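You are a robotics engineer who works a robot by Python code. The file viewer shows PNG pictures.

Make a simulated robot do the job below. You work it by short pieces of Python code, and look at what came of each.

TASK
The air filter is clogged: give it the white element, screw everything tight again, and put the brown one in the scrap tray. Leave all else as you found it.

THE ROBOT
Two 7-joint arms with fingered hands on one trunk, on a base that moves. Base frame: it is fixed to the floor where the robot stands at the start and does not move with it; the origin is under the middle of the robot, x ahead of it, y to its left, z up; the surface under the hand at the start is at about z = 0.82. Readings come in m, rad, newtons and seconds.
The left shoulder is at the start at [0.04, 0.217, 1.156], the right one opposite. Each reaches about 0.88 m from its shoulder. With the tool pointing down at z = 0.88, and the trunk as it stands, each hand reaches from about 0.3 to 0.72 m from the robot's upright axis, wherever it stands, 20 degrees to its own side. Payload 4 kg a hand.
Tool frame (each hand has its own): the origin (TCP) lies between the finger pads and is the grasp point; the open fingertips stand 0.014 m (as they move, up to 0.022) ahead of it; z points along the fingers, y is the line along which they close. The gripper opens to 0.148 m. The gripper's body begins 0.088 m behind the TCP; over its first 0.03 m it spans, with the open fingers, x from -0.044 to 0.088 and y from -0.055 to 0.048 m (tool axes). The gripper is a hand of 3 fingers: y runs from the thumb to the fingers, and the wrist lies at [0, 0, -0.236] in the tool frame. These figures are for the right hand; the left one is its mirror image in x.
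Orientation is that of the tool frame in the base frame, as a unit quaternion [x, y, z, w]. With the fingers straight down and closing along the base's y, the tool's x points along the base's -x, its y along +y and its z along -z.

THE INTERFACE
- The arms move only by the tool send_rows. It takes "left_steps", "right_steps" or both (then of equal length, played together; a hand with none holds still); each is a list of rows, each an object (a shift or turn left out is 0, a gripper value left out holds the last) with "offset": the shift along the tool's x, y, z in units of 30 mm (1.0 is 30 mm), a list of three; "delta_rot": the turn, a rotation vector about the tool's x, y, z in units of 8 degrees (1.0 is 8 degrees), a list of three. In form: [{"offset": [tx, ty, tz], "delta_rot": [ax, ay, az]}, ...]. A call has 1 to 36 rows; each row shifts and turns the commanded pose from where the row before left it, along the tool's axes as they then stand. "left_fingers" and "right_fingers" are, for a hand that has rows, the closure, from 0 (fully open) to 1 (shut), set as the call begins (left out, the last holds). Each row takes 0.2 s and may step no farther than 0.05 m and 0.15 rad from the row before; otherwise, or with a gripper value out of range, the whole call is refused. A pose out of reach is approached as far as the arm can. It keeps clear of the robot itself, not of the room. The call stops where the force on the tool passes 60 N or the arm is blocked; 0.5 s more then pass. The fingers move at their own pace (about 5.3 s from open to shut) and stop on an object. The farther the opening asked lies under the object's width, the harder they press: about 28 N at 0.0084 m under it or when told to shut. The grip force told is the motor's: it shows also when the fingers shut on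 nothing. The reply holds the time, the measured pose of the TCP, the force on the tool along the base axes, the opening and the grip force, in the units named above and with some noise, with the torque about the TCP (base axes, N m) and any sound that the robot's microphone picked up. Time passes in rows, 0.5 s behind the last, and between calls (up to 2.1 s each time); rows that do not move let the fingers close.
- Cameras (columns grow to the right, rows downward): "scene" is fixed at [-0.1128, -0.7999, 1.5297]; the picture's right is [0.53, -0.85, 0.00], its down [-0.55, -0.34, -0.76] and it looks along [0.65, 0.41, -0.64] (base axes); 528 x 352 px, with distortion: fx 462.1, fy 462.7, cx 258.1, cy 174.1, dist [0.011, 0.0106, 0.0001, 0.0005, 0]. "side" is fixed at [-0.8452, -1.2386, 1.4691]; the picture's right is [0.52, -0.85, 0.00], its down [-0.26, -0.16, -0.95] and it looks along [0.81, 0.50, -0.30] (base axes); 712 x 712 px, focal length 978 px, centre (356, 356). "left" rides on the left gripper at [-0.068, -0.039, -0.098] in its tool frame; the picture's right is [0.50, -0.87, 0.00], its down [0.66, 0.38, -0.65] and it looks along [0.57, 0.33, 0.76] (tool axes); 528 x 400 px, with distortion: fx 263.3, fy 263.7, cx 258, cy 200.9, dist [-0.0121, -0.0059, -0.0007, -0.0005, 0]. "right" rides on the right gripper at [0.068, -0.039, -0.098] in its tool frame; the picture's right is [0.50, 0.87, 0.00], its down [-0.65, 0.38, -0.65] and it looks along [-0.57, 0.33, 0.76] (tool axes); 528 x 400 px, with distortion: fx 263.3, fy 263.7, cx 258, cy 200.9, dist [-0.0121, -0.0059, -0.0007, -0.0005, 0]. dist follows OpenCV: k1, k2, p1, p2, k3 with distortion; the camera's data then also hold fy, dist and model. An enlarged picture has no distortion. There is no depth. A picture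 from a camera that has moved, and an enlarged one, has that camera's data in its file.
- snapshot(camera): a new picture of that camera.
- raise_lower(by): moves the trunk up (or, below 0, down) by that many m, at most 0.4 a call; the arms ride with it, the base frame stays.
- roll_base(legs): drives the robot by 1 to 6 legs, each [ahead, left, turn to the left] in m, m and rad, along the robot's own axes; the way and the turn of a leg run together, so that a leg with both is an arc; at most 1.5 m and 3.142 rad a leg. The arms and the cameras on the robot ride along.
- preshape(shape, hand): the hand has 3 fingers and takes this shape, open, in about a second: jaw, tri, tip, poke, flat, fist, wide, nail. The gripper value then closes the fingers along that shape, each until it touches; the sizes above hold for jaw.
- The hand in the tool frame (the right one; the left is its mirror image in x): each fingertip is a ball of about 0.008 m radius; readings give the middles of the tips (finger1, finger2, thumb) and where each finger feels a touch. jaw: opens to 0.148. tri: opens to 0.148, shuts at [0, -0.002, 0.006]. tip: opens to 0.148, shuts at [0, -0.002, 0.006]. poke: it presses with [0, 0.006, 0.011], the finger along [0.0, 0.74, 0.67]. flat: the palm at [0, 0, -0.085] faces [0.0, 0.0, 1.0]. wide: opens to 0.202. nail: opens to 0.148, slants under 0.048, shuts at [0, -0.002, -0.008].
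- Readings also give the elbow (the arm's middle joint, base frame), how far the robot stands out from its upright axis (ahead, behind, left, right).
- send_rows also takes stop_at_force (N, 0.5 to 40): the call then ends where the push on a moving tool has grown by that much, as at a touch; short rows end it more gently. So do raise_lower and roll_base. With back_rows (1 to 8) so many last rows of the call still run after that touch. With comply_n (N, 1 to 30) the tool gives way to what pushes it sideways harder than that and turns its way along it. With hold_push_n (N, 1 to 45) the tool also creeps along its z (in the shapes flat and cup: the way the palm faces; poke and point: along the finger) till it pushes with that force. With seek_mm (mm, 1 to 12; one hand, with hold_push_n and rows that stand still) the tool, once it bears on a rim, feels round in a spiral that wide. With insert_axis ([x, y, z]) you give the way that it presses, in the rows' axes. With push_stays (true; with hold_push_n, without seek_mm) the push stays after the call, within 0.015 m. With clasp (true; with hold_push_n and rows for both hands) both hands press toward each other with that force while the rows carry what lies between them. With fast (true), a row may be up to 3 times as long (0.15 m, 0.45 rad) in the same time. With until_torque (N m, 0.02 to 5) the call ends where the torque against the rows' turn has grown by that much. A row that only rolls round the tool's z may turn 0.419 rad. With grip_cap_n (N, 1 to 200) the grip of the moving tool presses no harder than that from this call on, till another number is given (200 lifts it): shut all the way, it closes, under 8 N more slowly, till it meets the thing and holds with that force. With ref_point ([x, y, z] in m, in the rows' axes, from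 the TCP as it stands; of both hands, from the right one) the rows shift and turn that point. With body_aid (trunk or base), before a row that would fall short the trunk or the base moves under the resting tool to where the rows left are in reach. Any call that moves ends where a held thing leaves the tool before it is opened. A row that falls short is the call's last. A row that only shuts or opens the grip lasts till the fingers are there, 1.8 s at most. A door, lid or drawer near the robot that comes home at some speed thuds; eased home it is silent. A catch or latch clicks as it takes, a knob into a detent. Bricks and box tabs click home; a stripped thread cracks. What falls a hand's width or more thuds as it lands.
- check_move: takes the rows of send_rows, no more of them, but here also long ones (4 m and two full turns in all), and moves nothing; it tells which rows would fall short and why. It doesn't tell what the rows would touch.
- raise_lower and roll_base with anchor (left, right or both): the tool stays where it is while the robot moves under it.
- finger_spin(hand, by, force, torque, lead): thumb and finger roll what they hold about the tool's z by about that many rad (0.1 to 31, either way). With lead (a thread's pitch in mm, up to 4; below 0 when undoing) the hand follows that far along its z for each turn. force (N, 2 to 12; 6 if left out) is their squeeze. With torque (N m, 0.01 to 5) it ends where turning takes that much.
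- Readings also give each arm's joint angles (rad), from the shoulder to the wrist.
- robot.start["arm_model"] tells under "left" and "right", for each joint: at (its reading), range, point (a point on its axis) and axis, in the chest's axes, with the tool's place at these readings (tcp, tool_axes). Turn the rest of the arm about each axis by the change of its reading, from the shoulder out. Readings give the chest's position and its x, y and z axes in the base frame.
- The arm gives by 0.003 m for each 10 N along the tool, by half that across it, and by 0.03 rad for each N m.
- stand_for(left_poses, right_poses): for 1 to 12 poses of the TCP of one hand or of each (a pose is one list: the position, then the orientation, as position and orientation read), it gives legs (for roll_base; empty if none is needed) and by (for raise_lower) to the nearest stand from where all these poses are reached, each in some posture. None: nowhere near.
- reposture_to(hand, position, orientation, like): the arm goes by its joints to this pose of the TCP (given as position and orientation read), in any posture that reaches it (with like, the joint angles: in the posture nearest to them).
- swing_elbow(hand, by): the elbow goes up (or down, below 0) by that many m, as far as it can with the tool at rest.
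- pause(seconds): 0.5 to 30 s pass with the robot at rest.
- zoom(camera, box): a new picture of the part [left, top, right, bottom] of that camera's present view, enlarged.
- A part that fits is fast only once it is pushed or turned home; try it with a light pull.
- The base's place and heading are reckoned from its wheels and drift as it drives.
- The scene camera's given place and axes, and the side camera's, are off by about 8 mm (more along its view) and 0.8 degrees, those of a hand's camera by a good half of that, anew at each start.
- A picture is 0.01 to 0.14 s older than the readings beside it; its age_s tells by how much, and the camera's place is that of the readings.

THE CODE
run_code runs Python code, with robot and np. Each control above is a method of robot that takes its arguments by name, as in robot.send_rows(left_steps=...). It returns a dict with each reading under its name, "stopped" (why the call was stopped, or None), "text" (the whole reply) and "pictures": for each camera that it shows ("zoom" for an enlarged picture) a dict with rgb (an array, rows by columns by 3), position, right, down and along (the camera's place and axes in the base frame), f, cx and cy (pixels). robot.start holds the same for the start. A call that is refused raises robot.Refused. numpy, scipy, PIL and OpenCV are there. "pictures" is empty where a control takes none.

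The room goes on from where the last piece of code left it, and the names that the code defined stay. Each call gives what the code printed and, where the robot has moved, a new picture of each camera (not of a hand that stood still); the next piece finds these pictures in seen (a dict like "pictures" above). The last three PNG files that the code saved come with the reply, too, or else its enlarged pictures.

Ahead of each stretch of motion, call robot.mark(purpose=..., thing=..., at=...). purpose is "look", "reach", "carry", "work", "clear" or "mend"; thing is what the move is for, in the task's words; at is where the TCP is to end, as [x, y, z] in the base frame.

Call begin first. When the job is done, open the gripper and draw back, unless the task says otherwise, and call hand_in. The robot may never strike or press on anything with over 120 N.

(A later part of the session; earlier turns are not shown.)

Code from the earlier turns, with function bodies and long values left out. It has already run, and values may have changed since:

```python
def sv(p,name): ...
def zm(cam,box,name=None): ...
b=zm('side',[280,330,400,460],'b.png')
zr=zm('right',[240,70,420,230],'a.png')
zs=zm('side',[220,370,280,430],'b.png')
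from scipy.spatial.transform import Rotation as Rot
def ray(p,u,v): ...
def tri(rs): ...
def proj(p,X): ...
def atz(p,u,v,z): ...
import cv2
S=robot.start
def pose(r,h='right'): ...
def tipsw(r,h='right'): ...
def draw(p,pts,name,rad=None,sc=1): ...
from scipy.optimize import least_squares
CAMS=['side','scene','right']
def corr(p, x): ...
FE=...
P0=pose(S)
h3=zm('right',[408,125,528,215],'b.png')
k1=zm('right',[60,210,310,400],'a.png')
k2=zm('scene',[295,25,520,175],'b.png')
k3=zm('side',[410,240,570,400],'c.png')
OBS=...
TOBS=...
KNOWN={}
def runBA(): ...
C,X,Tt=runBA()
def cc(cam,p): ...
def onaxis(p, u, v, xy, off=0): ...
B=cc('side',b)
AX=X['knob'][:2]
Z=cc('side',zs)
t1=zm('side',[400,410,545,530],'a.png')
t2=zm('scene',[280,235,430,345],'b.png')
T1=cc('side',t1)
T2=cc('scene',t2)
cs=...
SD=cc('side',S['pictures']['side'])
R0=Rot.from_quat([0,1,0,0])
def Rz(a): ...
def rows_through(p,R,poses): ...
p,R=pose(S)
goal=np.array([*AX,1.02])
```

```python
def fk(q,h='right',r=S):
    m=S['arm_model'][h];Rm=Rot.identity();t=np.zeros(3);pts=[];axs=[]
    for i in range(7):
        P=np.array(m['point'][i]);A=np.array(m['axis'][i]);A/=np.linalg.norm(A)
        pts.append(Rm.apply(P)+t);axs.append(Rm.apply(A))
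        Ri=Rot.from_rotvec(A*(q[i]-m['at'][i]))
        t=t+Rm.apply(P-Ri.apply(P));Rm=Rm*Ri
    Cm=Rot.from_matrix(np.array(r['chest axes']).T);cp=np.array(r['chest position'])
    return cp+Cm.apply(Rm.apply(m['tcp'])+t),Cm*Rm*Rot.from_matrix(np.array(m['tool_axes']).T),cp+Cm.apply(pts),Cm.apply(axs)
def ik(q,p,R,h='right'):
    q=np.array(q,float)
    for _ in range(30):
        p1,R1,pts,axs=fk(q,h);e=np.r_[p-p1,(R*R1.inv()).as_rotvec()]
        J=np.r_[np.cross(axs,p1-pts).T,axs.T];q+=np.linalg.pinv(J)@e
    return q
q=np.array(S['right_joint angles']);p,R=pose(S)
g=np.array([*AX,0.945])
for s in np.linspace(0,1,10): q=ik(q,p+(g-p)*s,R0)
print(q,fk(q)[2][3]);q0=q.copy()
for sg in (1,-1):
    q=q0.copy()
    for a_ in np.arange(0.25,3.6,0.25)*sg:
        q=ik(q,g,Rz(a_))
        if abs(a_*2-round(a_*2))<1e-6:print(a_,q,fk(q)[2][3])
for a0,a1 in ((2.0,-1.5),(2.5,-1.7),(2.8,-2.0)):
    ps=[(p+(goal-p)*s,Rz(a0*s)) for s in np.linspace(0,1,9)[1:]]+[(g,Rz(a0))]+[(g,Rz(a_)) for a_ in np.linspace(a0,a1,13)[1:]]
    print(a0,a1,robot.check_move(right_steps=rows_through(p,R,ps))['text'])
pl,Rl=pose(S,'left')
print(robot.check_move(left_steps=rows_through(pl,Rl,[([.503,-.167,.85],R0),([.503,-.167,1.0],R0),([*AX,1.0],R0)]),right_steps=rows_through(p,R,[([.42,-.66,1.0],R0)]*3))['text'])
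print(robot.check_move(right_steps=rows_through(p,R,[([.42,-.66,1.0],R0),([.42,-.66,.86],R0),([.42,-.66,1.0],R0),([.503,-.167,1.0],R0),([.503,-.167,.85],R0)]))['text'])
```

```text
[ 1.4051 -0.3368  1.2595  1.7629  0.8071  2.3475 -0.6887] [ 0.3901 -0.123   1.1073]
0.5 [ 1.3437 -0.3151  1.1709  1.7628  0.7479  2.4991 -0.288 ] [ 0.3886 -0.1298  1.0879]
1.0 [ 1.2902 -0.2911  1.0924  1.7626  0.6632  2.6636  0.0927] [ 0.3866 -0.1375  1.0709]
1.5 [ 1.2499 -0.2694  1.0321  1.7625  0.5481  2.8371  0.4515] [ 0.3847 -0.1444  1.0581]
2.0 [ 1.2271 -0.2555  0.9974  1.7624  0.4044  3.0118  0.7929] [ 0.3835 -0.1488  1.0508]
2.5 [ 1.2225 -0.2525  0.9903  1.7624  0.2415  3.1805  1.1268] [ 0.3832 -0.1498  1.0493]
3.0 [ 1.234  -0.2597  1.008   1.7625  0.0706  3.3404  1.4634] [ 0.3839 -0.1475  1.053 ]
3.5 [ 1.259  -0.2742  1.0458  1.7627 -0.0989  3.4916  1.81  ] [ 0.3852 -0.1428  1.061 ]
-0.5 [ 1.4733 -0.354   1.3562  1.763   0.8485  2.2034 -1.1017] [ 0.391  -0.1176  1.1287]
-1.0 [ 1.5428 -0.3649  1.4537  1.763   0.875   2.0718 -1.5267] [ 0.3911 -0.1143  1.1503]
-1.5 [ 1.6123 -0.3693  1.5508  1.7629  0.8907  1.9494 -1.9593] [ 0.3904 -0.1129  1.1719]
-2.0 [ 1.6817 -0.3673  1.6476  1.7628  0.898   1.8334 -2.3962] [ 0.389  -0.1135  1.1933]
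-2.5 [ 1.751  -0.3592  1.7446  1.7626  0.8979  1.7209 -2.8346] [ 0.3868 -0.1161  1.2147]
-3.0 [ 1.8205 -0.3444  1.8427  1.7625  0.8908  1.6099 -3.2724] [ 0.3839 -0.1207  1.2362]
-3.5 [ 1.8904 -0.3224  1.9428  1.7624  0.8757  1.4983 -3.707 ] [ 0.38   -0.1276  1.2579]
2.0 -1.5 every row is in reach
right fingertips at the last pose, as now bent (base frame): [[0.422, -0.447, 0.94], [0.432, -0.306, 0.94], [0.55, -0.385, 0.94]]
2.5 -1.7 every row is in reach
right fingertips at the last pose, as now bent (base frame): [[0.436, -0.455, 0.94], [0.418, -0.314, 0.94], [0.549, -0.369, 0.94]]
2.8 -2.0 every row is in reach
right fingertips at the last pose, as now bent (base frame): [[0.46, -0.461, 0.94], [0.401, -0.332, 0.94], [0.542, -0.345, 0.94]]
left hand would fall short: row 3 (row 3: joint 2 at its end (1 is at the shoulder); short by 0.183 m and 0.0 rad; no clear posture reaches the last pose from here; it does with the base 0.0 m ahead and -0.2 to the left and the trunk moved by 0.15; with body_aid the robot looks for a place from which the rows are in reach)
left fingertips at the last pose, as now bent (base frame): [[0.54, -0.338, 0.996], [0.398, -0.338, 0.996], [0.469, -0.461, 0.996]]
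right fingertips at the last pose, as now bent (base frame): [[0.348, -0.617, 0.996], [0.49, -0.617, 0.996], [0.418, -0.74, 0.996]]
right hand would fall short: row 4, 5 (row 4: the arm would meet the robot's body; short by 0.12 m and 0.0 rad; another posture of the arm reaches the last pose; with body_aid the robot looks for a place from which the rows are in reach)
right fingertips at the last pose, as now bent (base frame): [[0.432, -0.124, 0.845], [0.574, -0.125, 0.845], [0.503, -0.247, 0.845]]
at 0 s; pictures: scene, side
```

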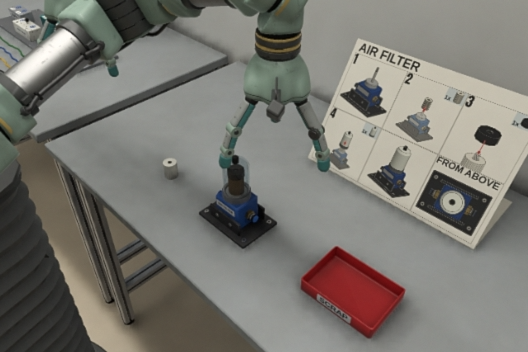

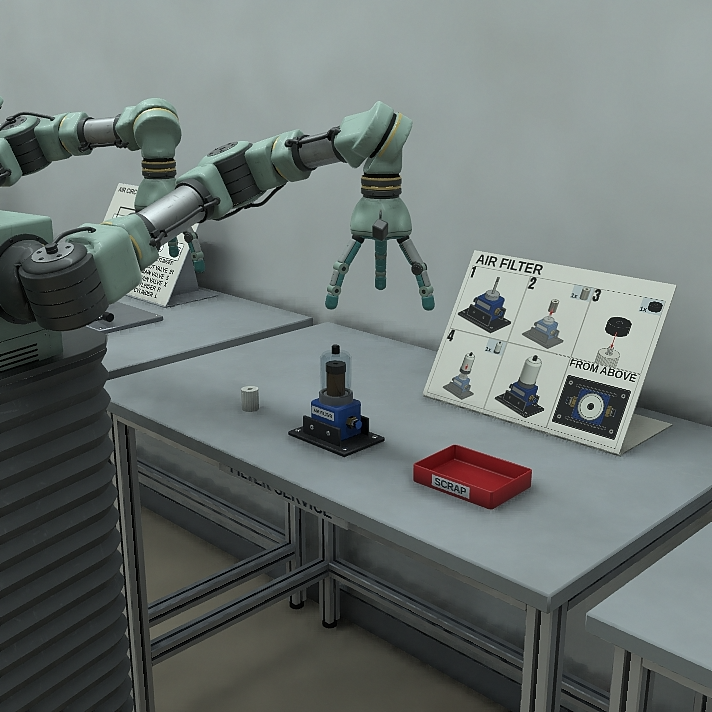

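```python
RNG=np.array(S['arm_model']['right']['range'])
def ik_q3(p,R,q3,seed,dz=0):
    def f(x):
        q=np.r_[x[:2],q3,x[2:]];p1,R1,_,_=fk(q)
        return np.r_[(p1+[0,0,dz]-p)*3,(R*R1.inv()).as_rotvec()]
    idx=[0,1,3,4,5,6]
    s=least_squares(f,np.clip(np.array(seed)[idx],RNG[idx,0]+.01,RNG[idx,1]-.01),bounds=(RNG[idx,0],RNG[idx,1]),max_nfev=40)
    return (np.r_[s.x[:2],q3,s.x[2:]] if s.cost<1e-7 else None)
for dz in (0,0.15):
  for nm,g_ in (('filter',[*AX,.945]),('white',[.503,-.167,.85]),('tray',[.425,-.66,.86])):
    print(nm,dz)
    for q3 in (-1.9,-1.4,-0.9,0,0.9,1.5,2.1):
        for s6 in (2,-2):
            for s5 in (1.5,-1.5):
                q=ik_q3(np.array(g_),R0,q3,[1.3,.5,0,1.6,s5,s6,0],dz)
                if q is not None: print('  ',q.round(2),(fk(q)[2][3]+[0,0,dz]).round(2));break
```

```text
filter 0
   [ 1.86  1.08 -1.9   1.76 -2.    1.78  1.67] [ 0.23 -0.53  1.2 ]
   [ 1.86  1.08 -1.9   1.76  2.24 -1.78 -0.36] [ 0.23 -0.53  1.2 ]
   [ 1.5   1.09 -1.4   1.76 -2.29  2.08  1.53] [ 0.23 -0.53  1.15]
   [ 1.5   1.09 -1.4   1.76  2.27 -2.08 -0.2 ] [ 0.23 -0.53  1.15]
   [ 1.16  1.02 -0.9   1.76 -2.69  2.48  1.25] [ 0.24 -0.52  1.09]
   [ 1.16  1.02 -0.9   1.76  2.39 -2.48  0.04] [ 0.24 -0.52  1.09]
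   [-1.05  2.12  0.9   1.76 -1.81  1.56  1.74] [ 0.23 -0.52  1.25]
   [ 1.58 -0.37  1.5   1.76  0.88  2.01 -0.49] [ 0.39 -0.11  1.16]
   [ 1.58 -0.37  1.5   1.76 -0.92 -2.01 -2.3 ] [ 0.39 -0.11  1.16]
   [ 2.   -0.27  2.1   1.76  0.83  1.32 -0.1 ] [ 0.37 -0.14  1.29]
   [ 2.   -0.27  2.1   1.76  0.83  1.32 -0.1 ] [ 0.37 -0.14  1.29]
white 0
   [ 1.63  0.58 -1.9   1.71 -2.    1.51  2.25] [ 0.36 -0.39  1.17]
   [ 1.63  0.58 -1.9   1.71  2.02 -1.51 -0.01] [ 0.36 -0.39  1.17]
   [ 1.31  0.6  -1.4   1.71 -2.43  1.98  2.01] [ 0.35 -0.4   1.08]
   [ 1.31  0.6  -1.4   1.71  2.01 -1.98  0.17] [ 0.35 -0.4   1.08]
   [ 1.    0.48 -0.9   1.71  2.14 -2.59  0.44] [ 0.33 -0.36  0.99]
tray 0
   [ 1.62  1.28 -1.9   1.03 -1.89  1.6   0.82] [ 0.17 -0.56  1.15]
   [ 1.62  1.28 -1.9   1.03  2.21 -1.6  -1.37] [ 0.17 -0.56  1.15]
   [ 1.3   1.29 -1.4   1.03 -2.13  1.76  0.77] [ 0.17 -0.56  1.13]
   [ 1.3   1.29 -1.4   1.03  2.09 -1.76 -1.29] [ 0.17 -0.56  1.13]
   [ 1.    1.25 -0.9   1.03 -2.41  1.93  0.67] [ 0.17 -0.56  1.1 ]
   [ 1.    1.25 -0.9   1.03  1.99 -1.93 -1.22] [ 0.17 -0.56  1.1 ]
   [ 0.71  0.98  0.    1.03  1.7  -2.48 -1.07] [ 0.19 -0.52  1.02]
   [ 1.    0.54  0.9   1.03  1.51  2.61 -0.65] [ 0.3  -0.42  1.01]
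   [ 1.    0.54  0.9   1.03  0.51 -2.61 -1.66] [ 0.3  -0.42  1.01]
   [ 1.37  0.41  1.5   1.03  1.17  1.96 -0.5 ] [ 0.36 -0.39  1.09]
   [ 1.37  0.41  1.5   1.03 -0.69 -1.96 -2.36] [ 0.36 -0.39  1.09]
   [ 1.75  0.49  2.1   1.03  0.7   1.36 -0.18] [ 0.35 -0.41  1.2 ]
   [ 1.75  0.49  2.1   1.03  0.7   1.36 -0.18] [ 0.35 -0.41  1.2 ]
filter 0.15
   [ 1.51  1.04 -1.9   1.69 -2.05  1.42  1.84] [ 0.25 -0.52  1.28]
   [ 1.51  1.04 -1.9   1.69  1.9  -1.42 -0.5 ] [ 0.25 -0.52  1.28]
   [ 1.17  1.05 -1.4   1.69 -2.31  1.7   1.69] [ 0.23 -0.52  1.23]
   [ 1.17  1.05 -1.4   1.69  1.87 -1.7  -0.42] [ 0.23 -0.52  1.23]
   [ 0.84  0.98 -0.9   1.69 -2.62  2.02  1.46] [ 0.22 -0.51  1.17]
   [ 0.84  0.98 -0.9   1.69  1.87 -2.02 -0.34] [ 0.22 -0.51  1.17]
   [ 0.84 -0.2   0.9   1.69  1.15  2.71 -0.65] [ 0.32 -0.17  1.08]
   [ 0.84 -0.2   0.9   1.69  0.33 -2.71 -1.47] [ 0.32 -0.17  1.08]
   [ 1.24 -0.35  1.5   1.69  1.28  1.9  -0.36] [ 0.37 -0.12  1.19]
   [ 1.24 -0.35  1.5   1.69 -0.65 -1.9  -2.29] [ 0.37 -0.12  1.19]
   [ 1.64 -0.26  2.1   1.69  1.21  1.24 -0.18] [ 0.4  -0.15  1.32]
   [ 1.64 -0.26  2.1   1.69  1.21  1.24 -0.18] [ 0.4  -0.15  1.32]
white 0.15
   [ 1.32  0.51 -1.9   1.49 -2.15  1.31  2.28] [ 0.36 -0.37  1.21]
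   [ 1.32  0.51 -1.9   1.49  1.73 -1.31 -0.13] [ 0.36 -0.37  1.21]
   [ 1.03  0.53 -1.4   1.49 -2.55  1.71  2.01] [ 0.32 -0.38  1.14]
   [ 1.03  0.53 -1.4   1.49  1.63 -1.71 -0.09] [ 0.32 -0.37  1.14]
   [ 0.75  0.42 -0.9   1.49  1.54 -2.12 -0.08] [ 0.29 -0.34  1.07]
   [ 0.49 -0.12  0.    1.49  1.94  2.63  0.49] [ 0.24 -0.17  1.  ]
   [ 0.49 -0.12  0.    1.49  0.97 -2.63 -0.47] [ 0.24 -0.17  1.  ]
tray 0.15
   [ 1.21  1.09 -1.9   0.71 -1.49  1.21  0.78] [ 0.22 -0.53  1.23]
   [ 1.21  1.09 -1.9   0.71  2.32 -1.21 -1.7 ] [ 0.22 -0.53  1.23]
   [ 1.    1.09 -1.4   0.71 -1.86  1.36  0.76] [ 0.2  -0.53  1.21]
   [ 1.    1.09 -1.4   0.71  2.05 -1.36 -1.61] [ 0.2  -0.53  1.21]
   [ 0.8   1.05 -0.9   0.71 -2.23  1.53  0.69] [ 0.2  -0.52  1.18]
   [ 0.8   1.05 -0.9   0.71  1.8  -1.53 -1.56] [ 0.2  -0.52  1.18]
   [ 0.63  0.84  0.    0.71  1.25 -1.87 -1.57] [ 0.21 -0.49  1.13]
   [ 0.8   0.56  0.9   0.71  2.16  1.96 -0.07] [ 0.26 -0.43  1.11]
   [ 0.8   0.56  0.9   0.71  0.31 -1.96 -1.92] [ 0.26 -0.43  1.11]
   [ 1.04  0.48  1.5   0.71  1.6   1.71 -0.17] [ 0.31 -0.41  1.15]
   [ 1.04  0.48  1.5   0.71 -0.5  -1.71 -2.27] [ 0.31 -0.41  1.15]
   [ 1.29  0.53  2.1   0.71  1.06  1.34 -0.09] [ 0.32 -0.42  1.21]
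   [ 1.29  0.53  2.1   0.71  1.06  1.34 -0.09] [ 0.32 -0.42  1.21]
at 0 s; pictures: none, as the robot has not moved
```

```python
def test(bx,by,th,show=True):
    Rb=Rot.from_rotvec([0,0,th])
    L=lambda v:Rb.inv().apply(np.array(v)-[bx,by,0])
    seq=[([*AX,1.03],1.5),([*AX,.945],2.3),([*AX,.945],0),([*AX,.945],-1.9),([*AX,1.03],-1.5),([.56,-.5,1.0],-.5),([.56,-.5,.87],0),([.56,-.5,1.0],0),([.425,-.65,.95],0),([.425,-.65,.85],0),([.425,-.65,.98],0),([*AX,1.0],0),([.503,-.167,.98],0),([.503,-.167,.85],0),([.503,-.167,1.0],0),([*AX,1.0],0),([*AX,.93],0)]
    print((bx,by,th),robot.check_move(right_steps=rows_through(*pose(S),[(L(v),Rz(a_)) for v,a_ in seq]))['text'].split('\n')[0])
    if show:
        q=np.array(S['right_joint angles']);pp=pose(S)[0]
        for v in ([*AX,.945],[.425,-.65,.85],[.503,-.167,.85]):
            for s in np.linspace(0,1,5)[1:]: q=ik(q,pp+(L(v)-pp)*s,R0)
            pp=L(v);print('    ',pp.round(2),q.round(2),fk(q)[2][3].round(2))
for a_ in [(0,0,.35),(0,0,.5),(0,.05,.3),(0,.05,.4),(0,.05,.5),(-.03,.03,.5),(0,.08,.35)]: test(*a_)
```

```text
(0, 0, 0.35) every row is in reach
     [ 0.31 -0.52  0.94] [ 1.53  0.03  1.45  2.    0.84  2.1  -1.17] [ 0.4  -0.26  1.15]
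     [ 0.18 -0.76  0.85] [ 1.22  0.77  1.64  1.24  1.19  2.03 -1.11] [ 0.27 -0.49  1.07]
     [ 0.42 -0.33  0.85] [ 1.22 -0.52  1.36  2.02  1.09  2.14 -0.62] [ 0.35 -0.06  1.05]
(0, 0, 0.5) every row is in reach
     [ 0.23 -0.56  0.94] [ 1.59  0.23  1.5   2.05  0.87  1.98 -1.37] [ 0.39 -0.33  1.17]
     [ 0.06 -0.77  0.85] [ 1.26  0.98  1.79  1.23  1.14  1.89 -1.26] [ 0.21 -0.54  1.1 ]
     [ 0.36 -0.39  0.85] [ 1.35 -0.38  1.56  2.13  1.14  1.98 -0.83] [ 0.38 -0.11  1.08]
(0, 0.05, 0.3) every row is in reach
     [ 0.32 -0.55  0.94] [ 1.52  0.11  1.45  1.87  0.85  2.11 -1.12] [ 0.4  -0.28  1.14]
     [ 0.2  -0.79  0.85] [ 1.18  0.88  1.59  0.93  1.27  2.02 -0.89] [ 0.23 -0.52  1.08]
     [ 0.42 -0.36  0.85] [ 1.18 -0.44  1.3   1.99  1.05  2.25 -0.7 ] [ 0.36 -0.09  1.03]
(0, 0.05, 0.4) every row is in reach
     [ 0.26 -0.58  0.94] [ 1.56  0.23  1.48  1.91  0.87  2.04 -1.25] [ 0.39 -0.33  1.16]
     [ 0.12 -0.81  0.85] [ 1.18  1.01  1.72  0.93  1.21  1.94 -1.01] [ 0.19 -0.54  1.09]
     [ 0.38 -0.4   0.85] [ 1.27 -0.35  1.46  2.06  1.1   2.11 -0.82] [ 0.38 -0.12  1.06]
(0, 0.05, 0.5) every row is in reach
     [ 0.2  -0.6   0.94] [ 1.61  0.37  1.51  1.93  0.88  1.96 -1.37] [ 0.37 -0.38  1.17]
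     [ 0.04 -0.82  0.85] [ 1.21  1.16  1.87  0.91  1.13  1.83 -1.09] [ 0.15 -0.56  1.11]
     [ 0.34 -0.43  0.85] [ 1.37 -0.24  1.61  2.12  1.15  1.95 -0.94] [ 0.39 -0.16  1.08]
(-0.03, 0.03, 0.5) every row is in reach
     [ 0.24 -0.6   0.94] [ 1.58  0.31  1.5   1.88  0.88  2.01 -1.29] [ 0.38 -0.36  1.16]
     [ 0.07 -0.81  0.85] [ 1.19  1.09  1.8   0.93  1.17  1.88 -1.07] [ 0.17 -0.55  1.1 ]
     [ 0.37 -0.43  0.85] [ 1.32 -0.27  1.52  2.01  1.12  2.03 -0.84] [ 0.39 -0.15  1.07]
(0, 0.08, 0.35) every row is in reach
     [ 0.28 -0.59  0.94] [ 1.55  0.25  1.47  1.81  0.87  2.06 -1.19] [ 0.39 -0.34  1.15]
     [ 0.15 -0.83  0.85] [ 1.14  1.08  1.68  0.66  1.29  1.92 -0.8 ] [ 0.17 -0.55  1.09]
     [ 0.39 -0.4   0.85] [ 1.16 -0.31  1.31  2.01  1.02  2.33 -0.9 ] [ 0.37 -0.13  1.02]
at 0 s; pictures: scene, side
```

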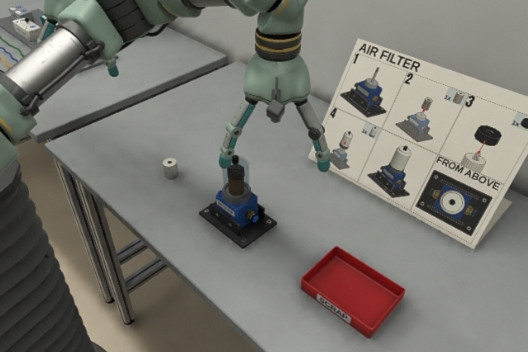

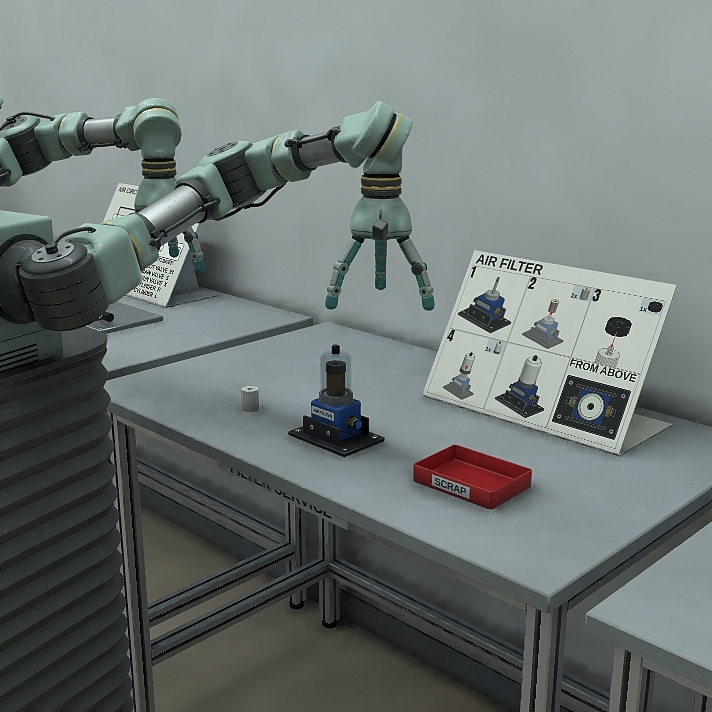

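```python
def roll_of(R,near=0):
    a_=(R0.inv()*R).as_euler('ZYX')[0]
    return a_+2*np.pi*round((near-a_)/(2*np.pi))
def circ(t):
    t=np.array(t);A=np.c_[2*t[:,:2],np.ones(3)];s=np.linalg.solve(A,(t[:,:2]**2).sum(1))
    return np.r_[s[:2],t[:,2].mean()],np.sqrt(s[2]+s[0]**2+s[1]**2)
LOG=[]
def show(r):
    global last
    last=r;LOG.append({k:v for k,v in r.items() if k!='pictures'})
    p,R=pose(r);c_,rad=circ(r['right_fingertips'])
    print('t',r['clock'],'stop',r['stopped'],'p',p,'roll %.3f'%roll_of(R),'zaxis',R.apply([0,0,1])[:2].round(3),'F',r['right_ft_force'],'T',r['right_wrist_torque'],'gap',r['right_finger_gap'],'grip',r['right_gripper_force'])
    print('   tipcentre',c_,'w',p+R.apply(c_),'r %.4f'%rad,'q',r['right_joint angles'])
    ex={k:v for k,v in r.items() if k not in S and not k.startswith('left')}
    if ex:print('   ',ex)
robot.mark(purpose='reach',thing='air filter bowl',at=[float(AX[0]),float(AX[1]),0.945])
r=robot.roll_base(legs=[[-0.01,0.04,0.45]],anchor='right');show(r);print(r['text'])
```

```text
t 4.0 stop None p [ 0.3913 -0.513   1.1073] roll 0.016 zaxis [ 0.002 -0.   ] F [0.2, -0.7, 0.2] T [0.0, 0.02, -0.04] gap 0.1478 grip 0.1
   tipcentre [ 0.0002 -0.0005  0.0054] w [ 0.3911 -0.5135  1.1019] r 0.0819 q [2.046, 0.583, 1.152, 1.585, 0.463, 2.1, -0.972]
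clock: 4.0
left_position: [0.4011, 0.2079, 1.0971]
left_orientation: [-0.215, 0.977, 0.001, -0.001]
left_ft_force: [-0.3, -0.3, -0.1]
left_wrist_torque: [-0.02, 0.01, -0.01]
left_finger_gap: 0.1482
left_gripper_force: 0.0
left_shape: jaw
left_fingertips: [[-0.0706, 0.0411, 0.0059], [0.071, 0.041, 0.0058], [0.0001, -0.0817, 0.0057]]
left_joint angles: [1.95, 0.171, -1.522, 1.56, -1.901, 2.075, -0.853]
left_elbow: [0.2203, 0.421, 1.2897]
right_position: [0.3913, -0.513, 1.1073]
right_orientation: [0.008, 1.0, 0.0, 0.001]
right_ft_force: [0.2, -0.7, 0.2]
right_wrist_torque: [0.0, 0.02, -0.04]
right_finger_gap: 0.1478
right_gripper_force: 0.1
right_shape: jaw
right_fingertips: [[0.0711, 0.0407, 0.0059], [-0.0702, 0.0414, 0.0048], [-0.0006, -0.0824, 0.0054]]
right_joint angles: [2.046, 0.583, 1.152, 1.585, 0.463, 2.1, -0.972]
right_elbow: [0.4345, -0.2403, 1.3006]
trunk travel left (down, up): [-0.326, 0.179]
robot x, y, heading: [-0.0166, 0.0376, 0.438]
stands out: [0.547, 0.276, 0.305, 0.755]
chest position: [-0.0137, 0.0365, 1.1549]
chest axes: [[0.9077, 0.4197, -0.0041], [-0.4197, 0.9077, 0.0019], [0.0045, 0.0, 1.0]]
at 4 s; pictures: scene, right, left, side
```

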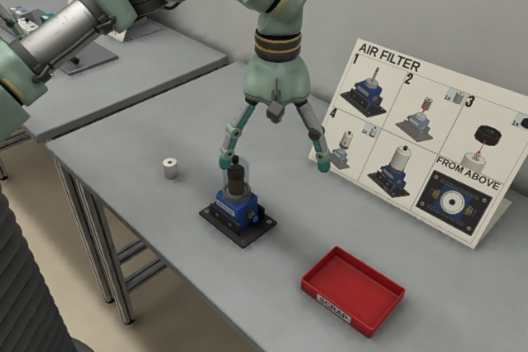

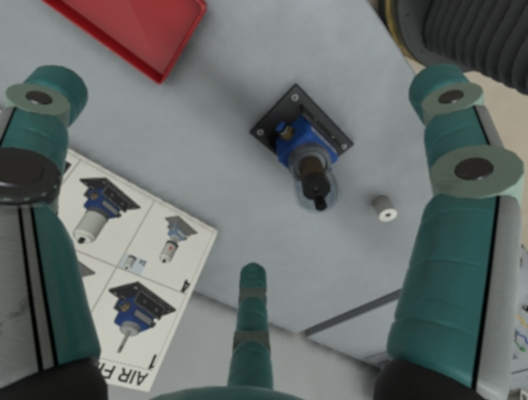

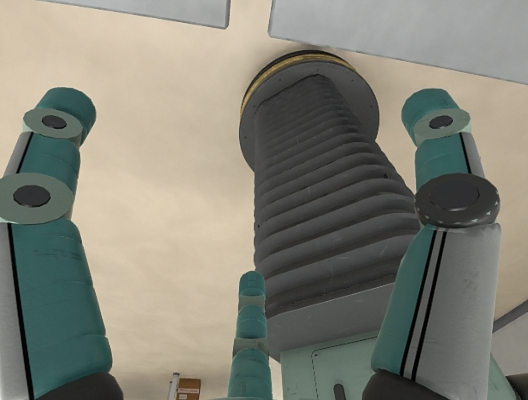

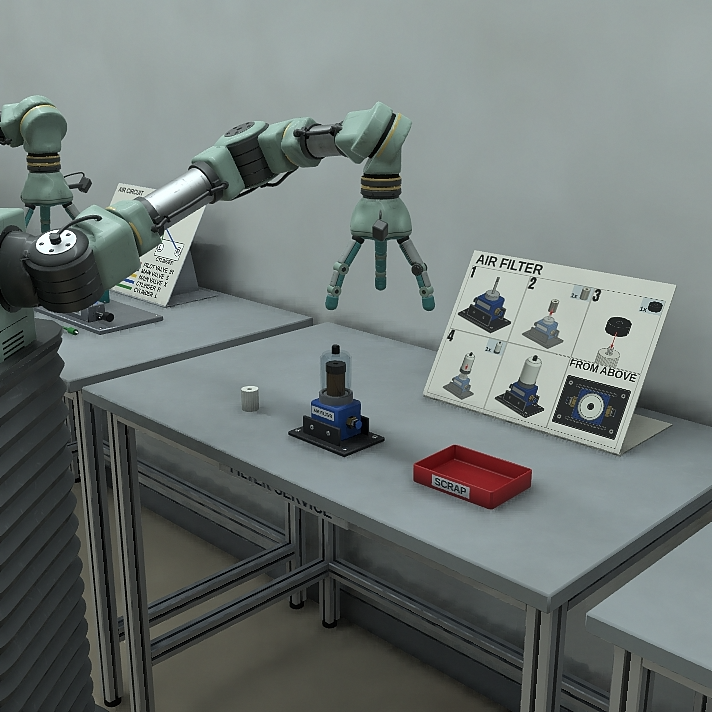

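```python
def track(p,q,u,v,w=14,s=16):
    A=cv2.cvtColor(p['rgb'].astype('uint8'),cv2.COLOR_RGB2GRAY);Bq=cv2.cvtColor(q['rgb'].astype('uint8'),cv2.COLOR_RGB2GRAY)
    m=cv2.matchTemplate(Bq[v-w-s:v+w+s+1,u-w-s:u+w+s+1],A[v-w:v+w+1,u-w:u+w+1],cv2.TM_CCOEFF_NORMED)
    j,i=np.unravel_index(m.argmax(),m.shape)
    sub=lambda a,b,c:0.5*(a-c)/(a-2*b+c)
    return u+i-s+sub(*m[j,i-1:i+2]),v+j-s+sub(*m[j-1:j+2,i])
rs=[robot.snapshot(camera='right') for _ in range(4)]
print([ (x.get('right_position'),x.get('right_orientation')) for x in rs])
zr2=zm('right',[240,70,420,230]);f12=zm('side',[310,240,450,330]);f22=zm('scene',[205,100,345,190]);k12=zm('right',[60,210,310,400])
P1=pose(last)
ob=[(cc('right',zr2 if o[1] is zr else k12),X[o[2]],np.array(track(o[1],zr2 if o[1] is zr else k12,o[3],o[4]))+proj(cc('right',o[1]),X[o[2]])-[o[3],o[4]]) for o in OBS if o[0]=='right' and o[2]!='cTL']
tb=[]
for cam,p_,k,f,u,v,s in TOBS:
    if cam!='right' and k!='ball':
        t=Tt[k];L=FE[f][0]*t[0]+FE[f][1]*t[1]+[0,0,t[2]];q_=f12 if cam=='side' else f22
        d=np.array(track(p_,q_,u,v))-[u,v];print(cam,d)
        tb.append((cc(cam,q_),P1[0]+P1[1].apply(L),proj(cc(cam,p_),P0[0]+P0[1].apply(L))+d))
def fT(x):
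    Rr=Rot.from_rotvec([0,0,x[3]])
    return np.r_[np.ravel([proj(p_,Rr.apply(W)+x[:3])-uv for p_,W,uv in ob]),np.ravel([proj(p_,Rr.inv().apply(W-x[:3]))-uv for p_,W,uv in tb])]
s=least_squares(fT,np.zeros(4),x_scale=.01);print(s.x,s.fun.round(1))
TR=Rot.from_rotvec([0,0,s.x[3]]);Tt_=s.x[:3].copy()
N=lambda v:TR.apply(v)+Tt_
def cn(cam,p):
    q=corr(p,C[cam])
    if cam!='right':
        q['position']=N(q['position'])
        for k in('right','down','along'):q[k]=TR.apply(q[k])
    return q
AX=N(X['knob'])[:2];WH=N(X['white']);TRAY=N([.4247,-.6607,.849]);print(AX,WH,TRAY)
sv(zr2,'a.png')
```

```text
[(None, None), (None, None), (None, None), (None, None)]
side [0.5017 3.266 ]
side [1.0267 2.0733]
side [0.1024 3.1177]
side [0.5668 2.3728]
scene [0.0533 3.9624]
scene [0.7284 3.3422]
scene [-0.0751  3.8863]
scene [0.1896 2.9063]
[ 0.0043  0.0035 -0.0003 -0.0206] [ 0.3 -0.3  0.7 -0.1 -0.9  0.3  1.1 -0.2  0.5  0.1  1.  -0.2 -0.2 -0.9  0.2 -1.6 -0.3  0.3 -0.2 -0.4 -0.4  0.2 -0.3 -0.6 -0.2  0.8 -0.  -0.1 -0.4  0.8  0.1
  0.5]
[ 0.465  -0.3871] [ 0.5041 -0.1741  0.8589] [ 0.4153 -0.6658  0.8487]
at 4 s; pictures: a.png
```

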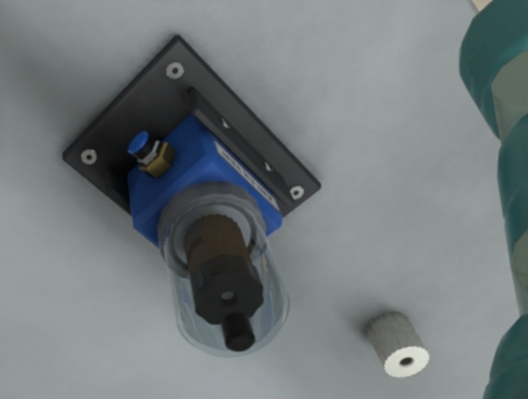

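```python
from math import comb
def ease(n,k=0.25):
    m=max(1,int(round(n*k)));v=np.ones(n)
    if n>=3:
        ramp=(np.arange(m)+1)/(m+1);v[:m]=ramp;v[-m:]=ramp[::-1]
    return np.cumsum(v)/v.sum()
def bez(P,n=200):
    P=np.array(P,float);d=len(P)-1;t=np.linspace(0,1,n)[:,None]
    return sum(comb(d,i)*t**i*(1-t)**(d-i)*P[i] for i in range(d+1))
def path(p,R,ctrl,a1,step=0.025,rstep=0.14,near=None,R1=None,minrows=2):
    Cv=bez([p]+list(ctrl));L=np.r_[0,np.cumsum(np.linalg.norm(np.diff(Cv,axis=0),axis=1))]+np.linspace(0,1e-9,200)
    a0=roll_of(R,0.3 if near is None else near)
    tilt0=(R*Rz(a0).inv()).as_rotvec();tilt1=np.zeros(3) if R1 is None else np.array(R1)
    n=minrows
    while True:
        s=ease(n);m=np.diff(np.r_[0,s]).max()
        if m*L[-1]<=step and m*abs(a1-a0)<=rstep:break
        n+=1
    return [(np.array([np.interp(x*L[-1],L,Cv[:,i]) for i in range(3)]),Rot.from_rotvec(tilt0*(1-x)+tilt1*x)*Rz(a0+(a1-a0)*x)) for x in s]
CMD=pose(last)
def go(ps,fingers=None,still=0,**kw):
    global CMD
    rows=rows_through(*CMD,ps)+[{'offset':[0,0,0]}]*still
    if fingers is not None: kw['right_fingers']=float(fingers)
    r=robot.send_rows(right_steps=rows,**kw)
    if ps: CMD=(np.array(ps[-1][0],float),ps[-1][1])
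    show(r)
    if r['stopped'] or any(k in kw for k in('hold_push_n','comply_n')): CMD=pose(r)
    return r
clo=lambda gap:1-gap/0.148
ps=path(*CMD,[[*AX,1.10],[*AX,1.01]],2.4)
print(len(ps),robot.check_move(right_steps=rows_through(*CMD,ps+[([*AX,.945],Rz(2.4))]+[([*AX,.945],Rz(a_)) for a_ in np.linspace(2.4,-1.8,8)[1:]]))['text'])
robot.mark(purpose='reach',thing='air filter bowl',at=[float(AX[0]),float(AX[1]),0.945])
r=go(ps,clo(0.08))
w1=zm('right',[160,90,360,290]);draw(cn('right',w1),[N(X[k]) for k in ('knob','nut','s_left','s_right','s_near')],'a.png')
w2=zm('side',[280,290,400,410]);draw(cn('side',w2),tipsw(last),'b.png',.008)
```

```text
24 every row is in reach
right fingertips at the last pose, as now bent (base frame): [[0.439, -0.465, 0.941], [0.407, -0.327, 0.941], [0.543, -0.368, 0.941]]
t 10.1 stop None p [ 0.4624 -0.3855  1.0118] roll 2.403 zaxis [-0.001  0.004] F [-1.2, 0.6, -0.1] T [-0.02, -0.02, -0.03] gap 0.0796 grip 0.0
   tipcentre [ 0.0002 -0.0002  0.0059] w [ 0.4624 -0.3852  1.0059] r 0.0480 q [1.555, 0.3, 1.243, 1.873, 0.552, 2.438, 1.285]
    {"right joints allow a turn about the tool's z of": [1.92, -6.283]}
at 10 s; pictures: scene, right, side, a.png, b.png
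```

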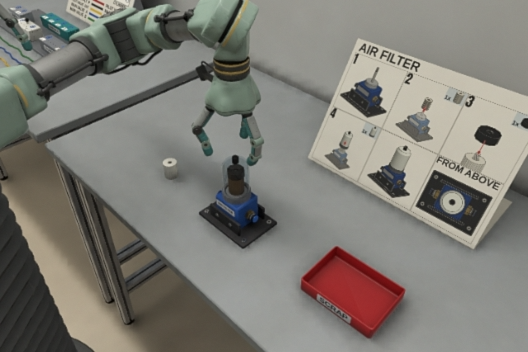

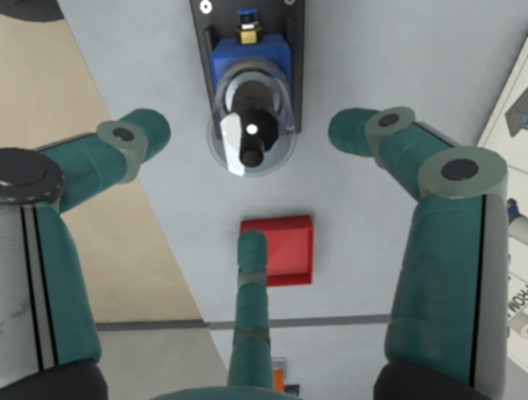

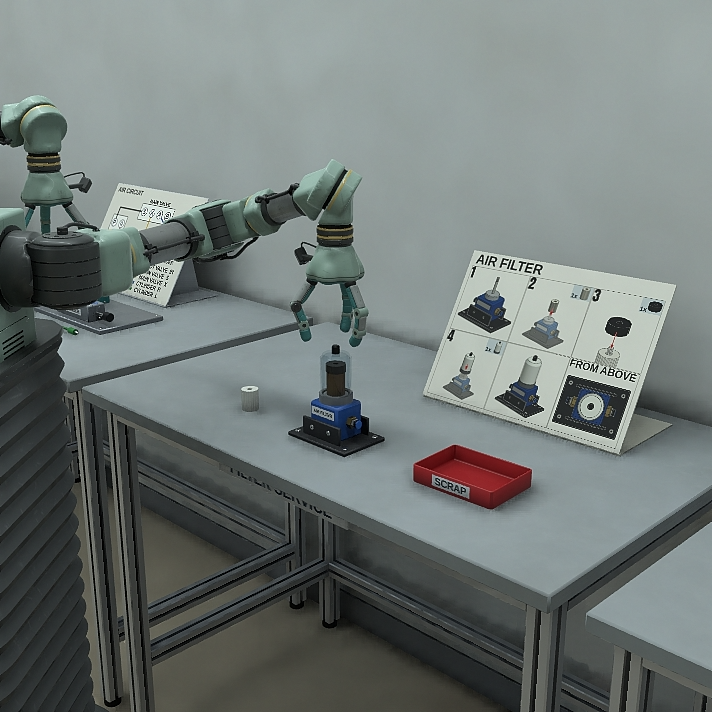

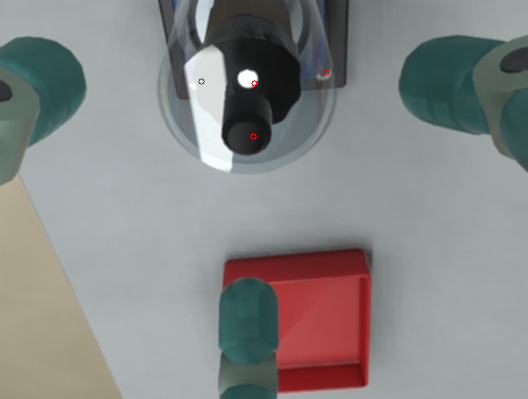

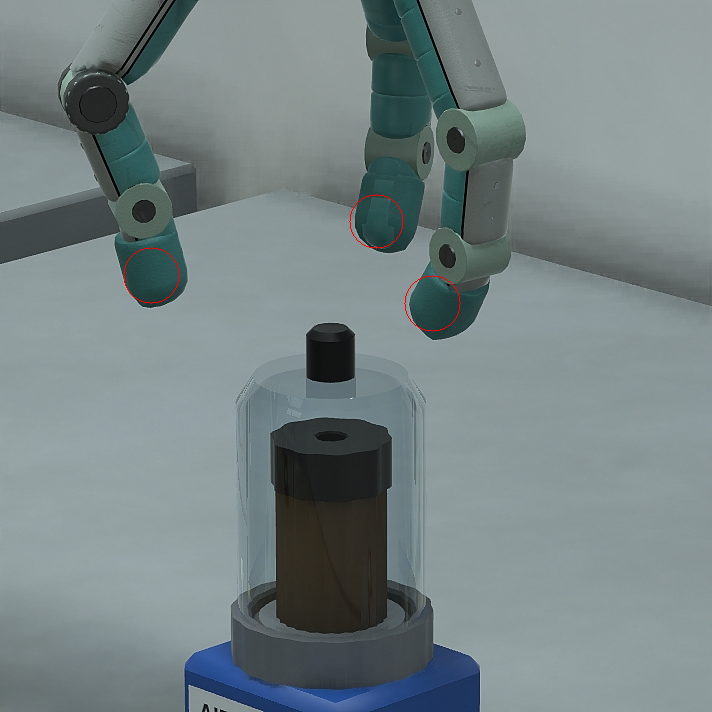

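```python
AXc=np.array([0.4658,-0.3875])
r=go(path(*CMD,[[*AXc,0.944]],2.4,step=0.016),clo(0.066))
r=go([],1.0,still=5,grip_cap_n=25)
print(r['text'])
w1=zm('right',[150,40,350,240],'a.png');w2=zm('side',[280,310,400,430],'b.png')
```

```text
t 11.9 stop None p [ 0.4656 -0.3874  0.9471] roll 2.403 zaxis [-0.001  0.004] F [0.3, 1.0, 0.0] T [0.0, 0.01, 0.03] gap 0.0653 grip 0.0
   tipcentre [-0.0001  0.0006  0.0059] w [ 0.466  -0.3879  0.9412] r 0.0414 q [1.368, 0.293, 1.332, 1.901, 0.703, 2.478, 1.286]
    {"right joints allow a turn about the tool's z of": [1.92, -6.283]}
t 14.1 stop None p [ 0.4646 -0.3878  0.9444] roll 2.403 zaxis [-0.003  0.003] F [-1.8, 2.3, 0.2] T [-0.02, 0.02, 0.01] gap 0.0487 grip 24.9
   tipcentre [-0.0013 -0.0007  0.0053] w [ 0.4632 -0.3881  0.9391] r 0.0313 q [1.367, 0.291, 1.333, 1.904, 0.703, 2.477, 1.286]
    {'right_mean force': [-1.56, 1.0, 0.07], 'right_touch': [[0.022, 0.0138, 0.0045], [-0.0245, 0.0141, 0.0042], [0.0003, -0.0266, 0.0061]], "right joints allow a turn about the tool's z of": [1.92, -6.283]}
clock: 14.1
left_position: [0.4009, 0.2076, 1.0973]
left_orientation: [-0.215, 0.977, 0.001, -0.001]
left_ft_force: [1.0, 0.2, 0.1]
left_mean force: [0.19, -0.03, 0.18]
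left_wrist_torque: [0.0, 0.01, -0.03]
left_finger_gap: 0.1482
left_gripper_force: 0.1
left_shape: jaw
left_fingertips: [[-0.0706, 0.0411, 0.0059], [0.071, 0.041, 0.0058], [0.0001, -0.0817, 0.0057]]
left_joint angles: [1.951, 0.169, -1.52, 1.56, -1.901, 2.075, -0.852]
left_elbow: [0.2211, 0.421, 1.2934]
right_position: [0.4646, -0.3878, 0.9444]
right_orientation: [0.933, 0.361, -0.001, -0.002]
right_ft_force: [-1.8, 2.3, 0.2]
right_mean force: [-1.56, 1.0, 0.07]
right_wrist_torque: [-0.02, 0.02, 0.01]
right_finger_gap: 0.0487
right_gripper_force: 24.9
right_shape: jaw
right_fingertips: [[0.0259, 0.0149, 0.0051], [-0.0278, 0.016, 0.0045], [0.0, -0.032, 0.0063]]
right_touch: [[0.022, 0.0138, 0.0045], [-0.0245, 0.0141, 0.0042], [0.0003, -0.0266, 0.0061]]
right_joint angles: [1.367, 0.291, 1.333, 1.904, 0.703, 2.477, 1.286]
right_elbow: [0.4678, -0.1243, 1.0929]
right joints allow a turn about the tool's z of: [1.92, -6.283]
trunk travel left (down, up): [-0.326, 0.179]
robot x, y, heading: [-0.0165, 0.0376, 0.438]
stands out: [0.547, 0.276, 0.305, 0.644]
chest position: [-0.0116, 0.0372, 1.1536]
chest axes: [[0.9078, 0.4193, -0.0043], [-0.4193, 0.9078, 0.0014], [0.0045, 0.0005, 1.0]]
at 14 s; pictures: scene, right, side, a.png, b.png
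```

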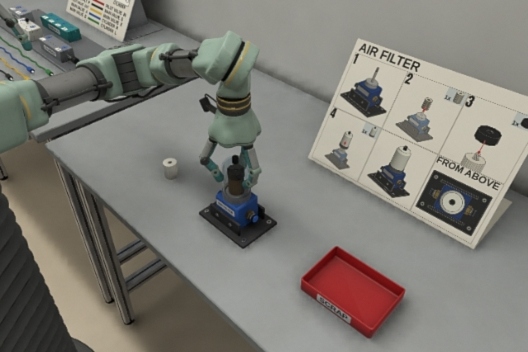

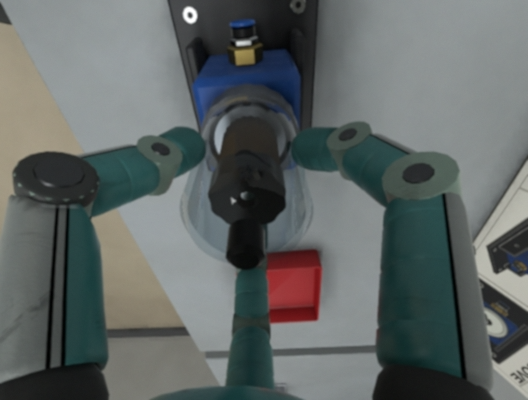

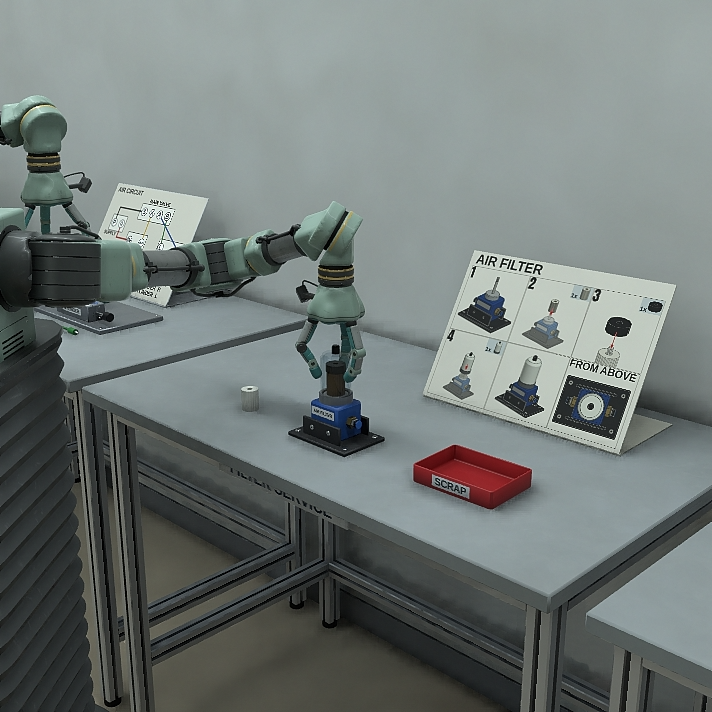

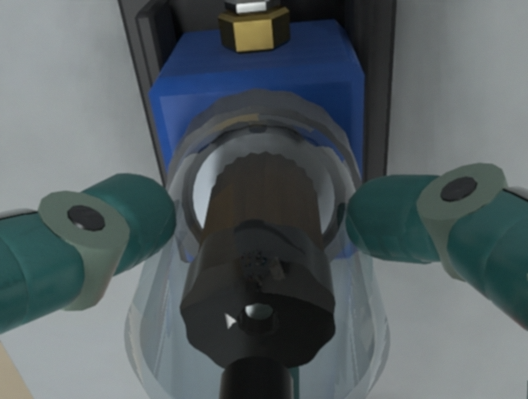

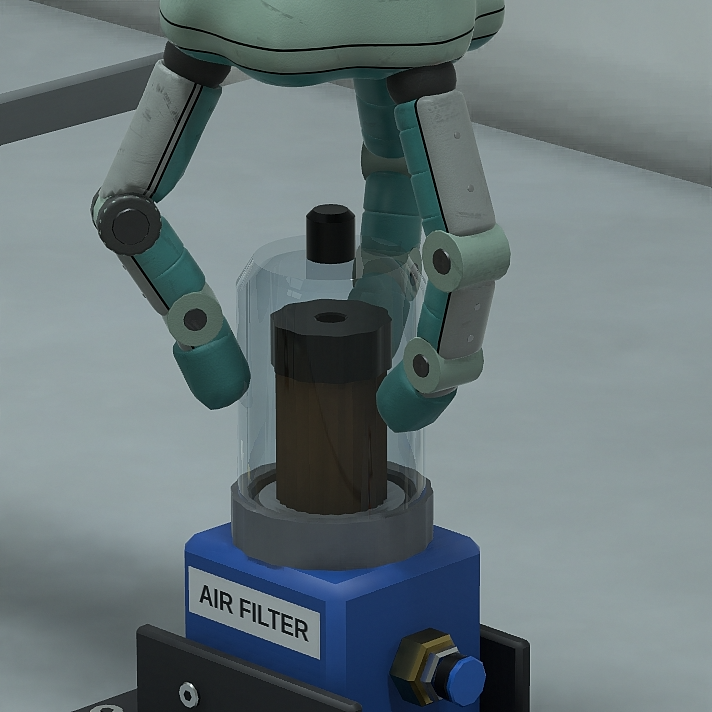

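```python
AXc=np.array([0.4643,-0.3876])
robot.mark(purpose='work',thing='air filter bowl (unscrew)',at=[float(AX[0]),float(AX[1]),0.947])
r=go([([*AXc,0.944],Rz(2.4-x)) for x in (0.03,0.07,0.12)],until_torque=1.5)
w3=zm('side',[280,310,400,430],'b.png');w1=zm('right',[150,40,350,240],'a.png')
```

```text
t 15.1 stop None p [ 0.4632 -0.3862  0.9447] roll 2.295 zaxis [-0.001  0.002] F [2.3, 3.9, -0.6] T [-0.07, 0.05, -0.37] gap 0.049 grip 25.0
   tipcentre [-0.0011  0.0001  0.0051] w [ 0.4625 -0.387   0.9396] r 0.0312 q [1.381, 0.288, 1.344, 1.908, 0.721, 2.438, 1.201]
    {'right_touch': [[0.0193, 0.0148, 0.0047], [-0.0243, 0.0125, 0.005], [-0.0003, -0.0265, 0.0041]], "right joints allow a turn about the tool's z of": [2.094, -6.283]}
at 15 s; pictures: scene, right, side, b.png, a.png
```

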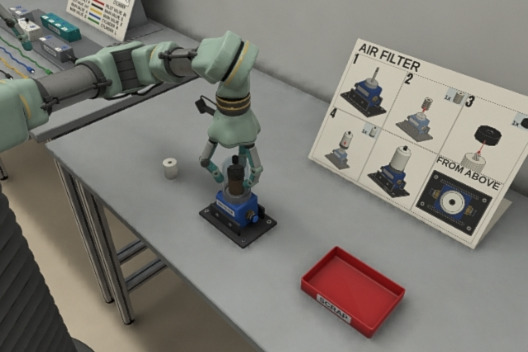

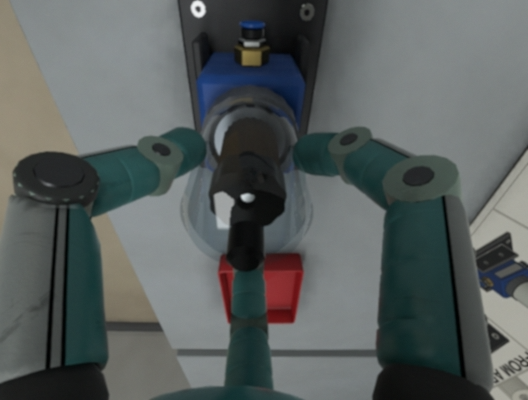

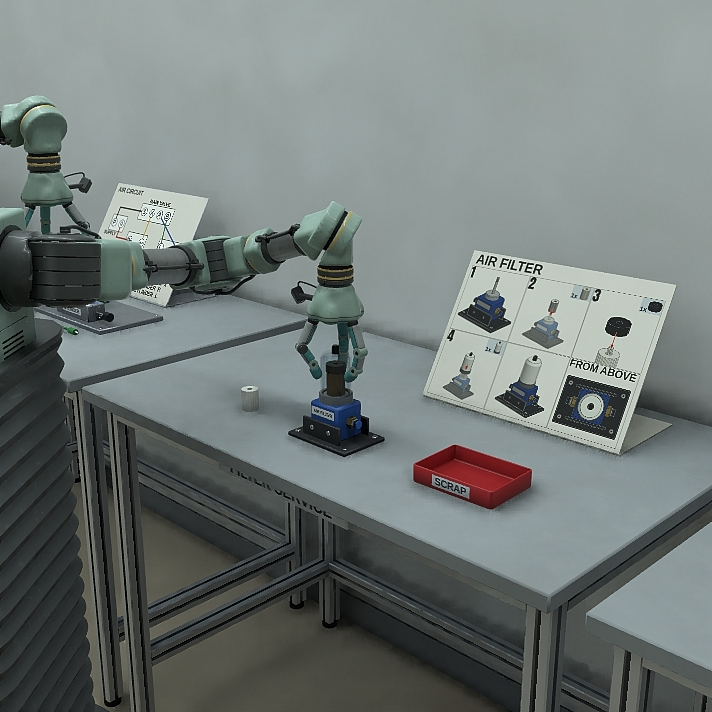

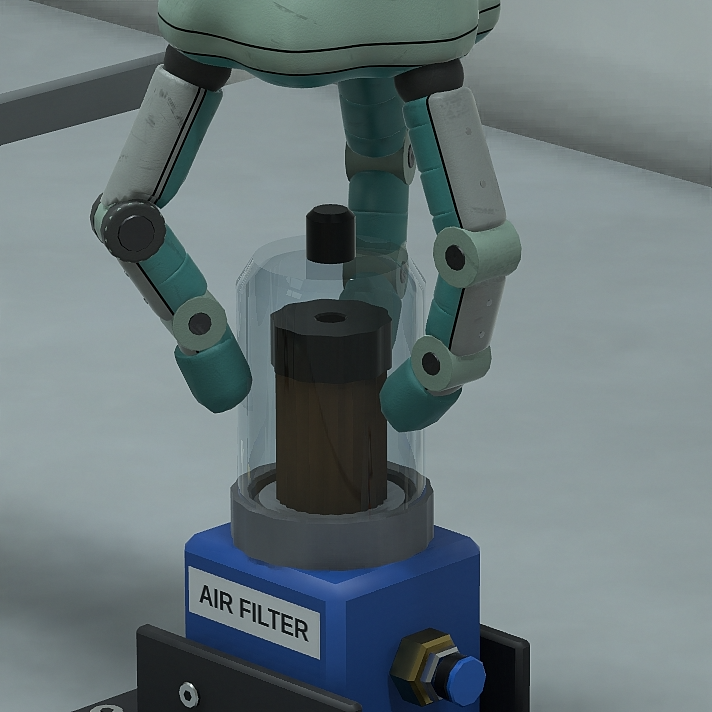

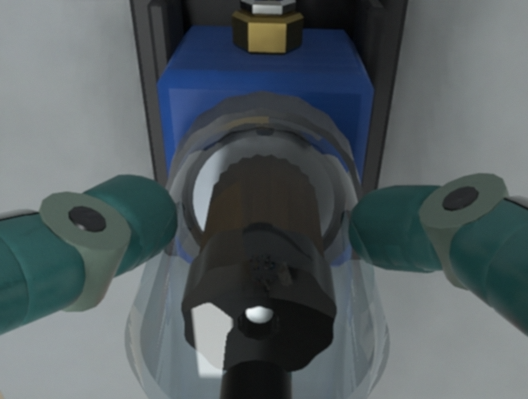

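```python
AXc=np.array([0.4645,-0.3871])
A=2.28
def turn(a1,dz=0,xy=None,rstep=0.3,fingers=None,**kw):
    global A
    p,R=CMD;tgt=np.r_[p[:2] if xy is None else xy,p[2]+dz]
    ps=path(p,R,[tgt],a1,rstep=rstep,near=A)
    r=go(ps,fingers,**kw)
    A=a1 if not r['stopped'] else roll_of(pose(r)[1],(A+a1)/2)
    return r
try:
    r=turn(-2.0,0.0014,AXc,until_torque=1.2,still=2)
except robot.Refused as e:
    print('refused',e)
w3=zm('side',[280,310,400,430],'b.png');w1=zm('right',[150,40,350,240],'a.png')
```

```text
t 19.5 stop None p [ 0.4639 -0.3872  0.9475] roll -1.998 zaxis [-0.005 -0.004] F [1.9, -1.9, 0.7] T [0.01, -0.03, 0.0] gap 0.0483 grip 24.8
   tipcentre [-0.0002  0.0001  0.0054] w [ 0.4637 -0.3871  0.9421] r 0.0312 q [2.155, 0.318, 1.885, 1.908, 0.819, 1.126, -2.292]
    {'right_mean force': [2.02, -1.34, -0.14], 'right_touch': [[0.0208, 0.014, 0.0046], [-0.0228, 0.0148, 0.0051], [0.0001, -0.0263, 0.0047]], "right joints allow a turn about the tool's z of": [6.283, -2.269]}
at 20 s; pictures: scene, right, side, b.png, a.png
```

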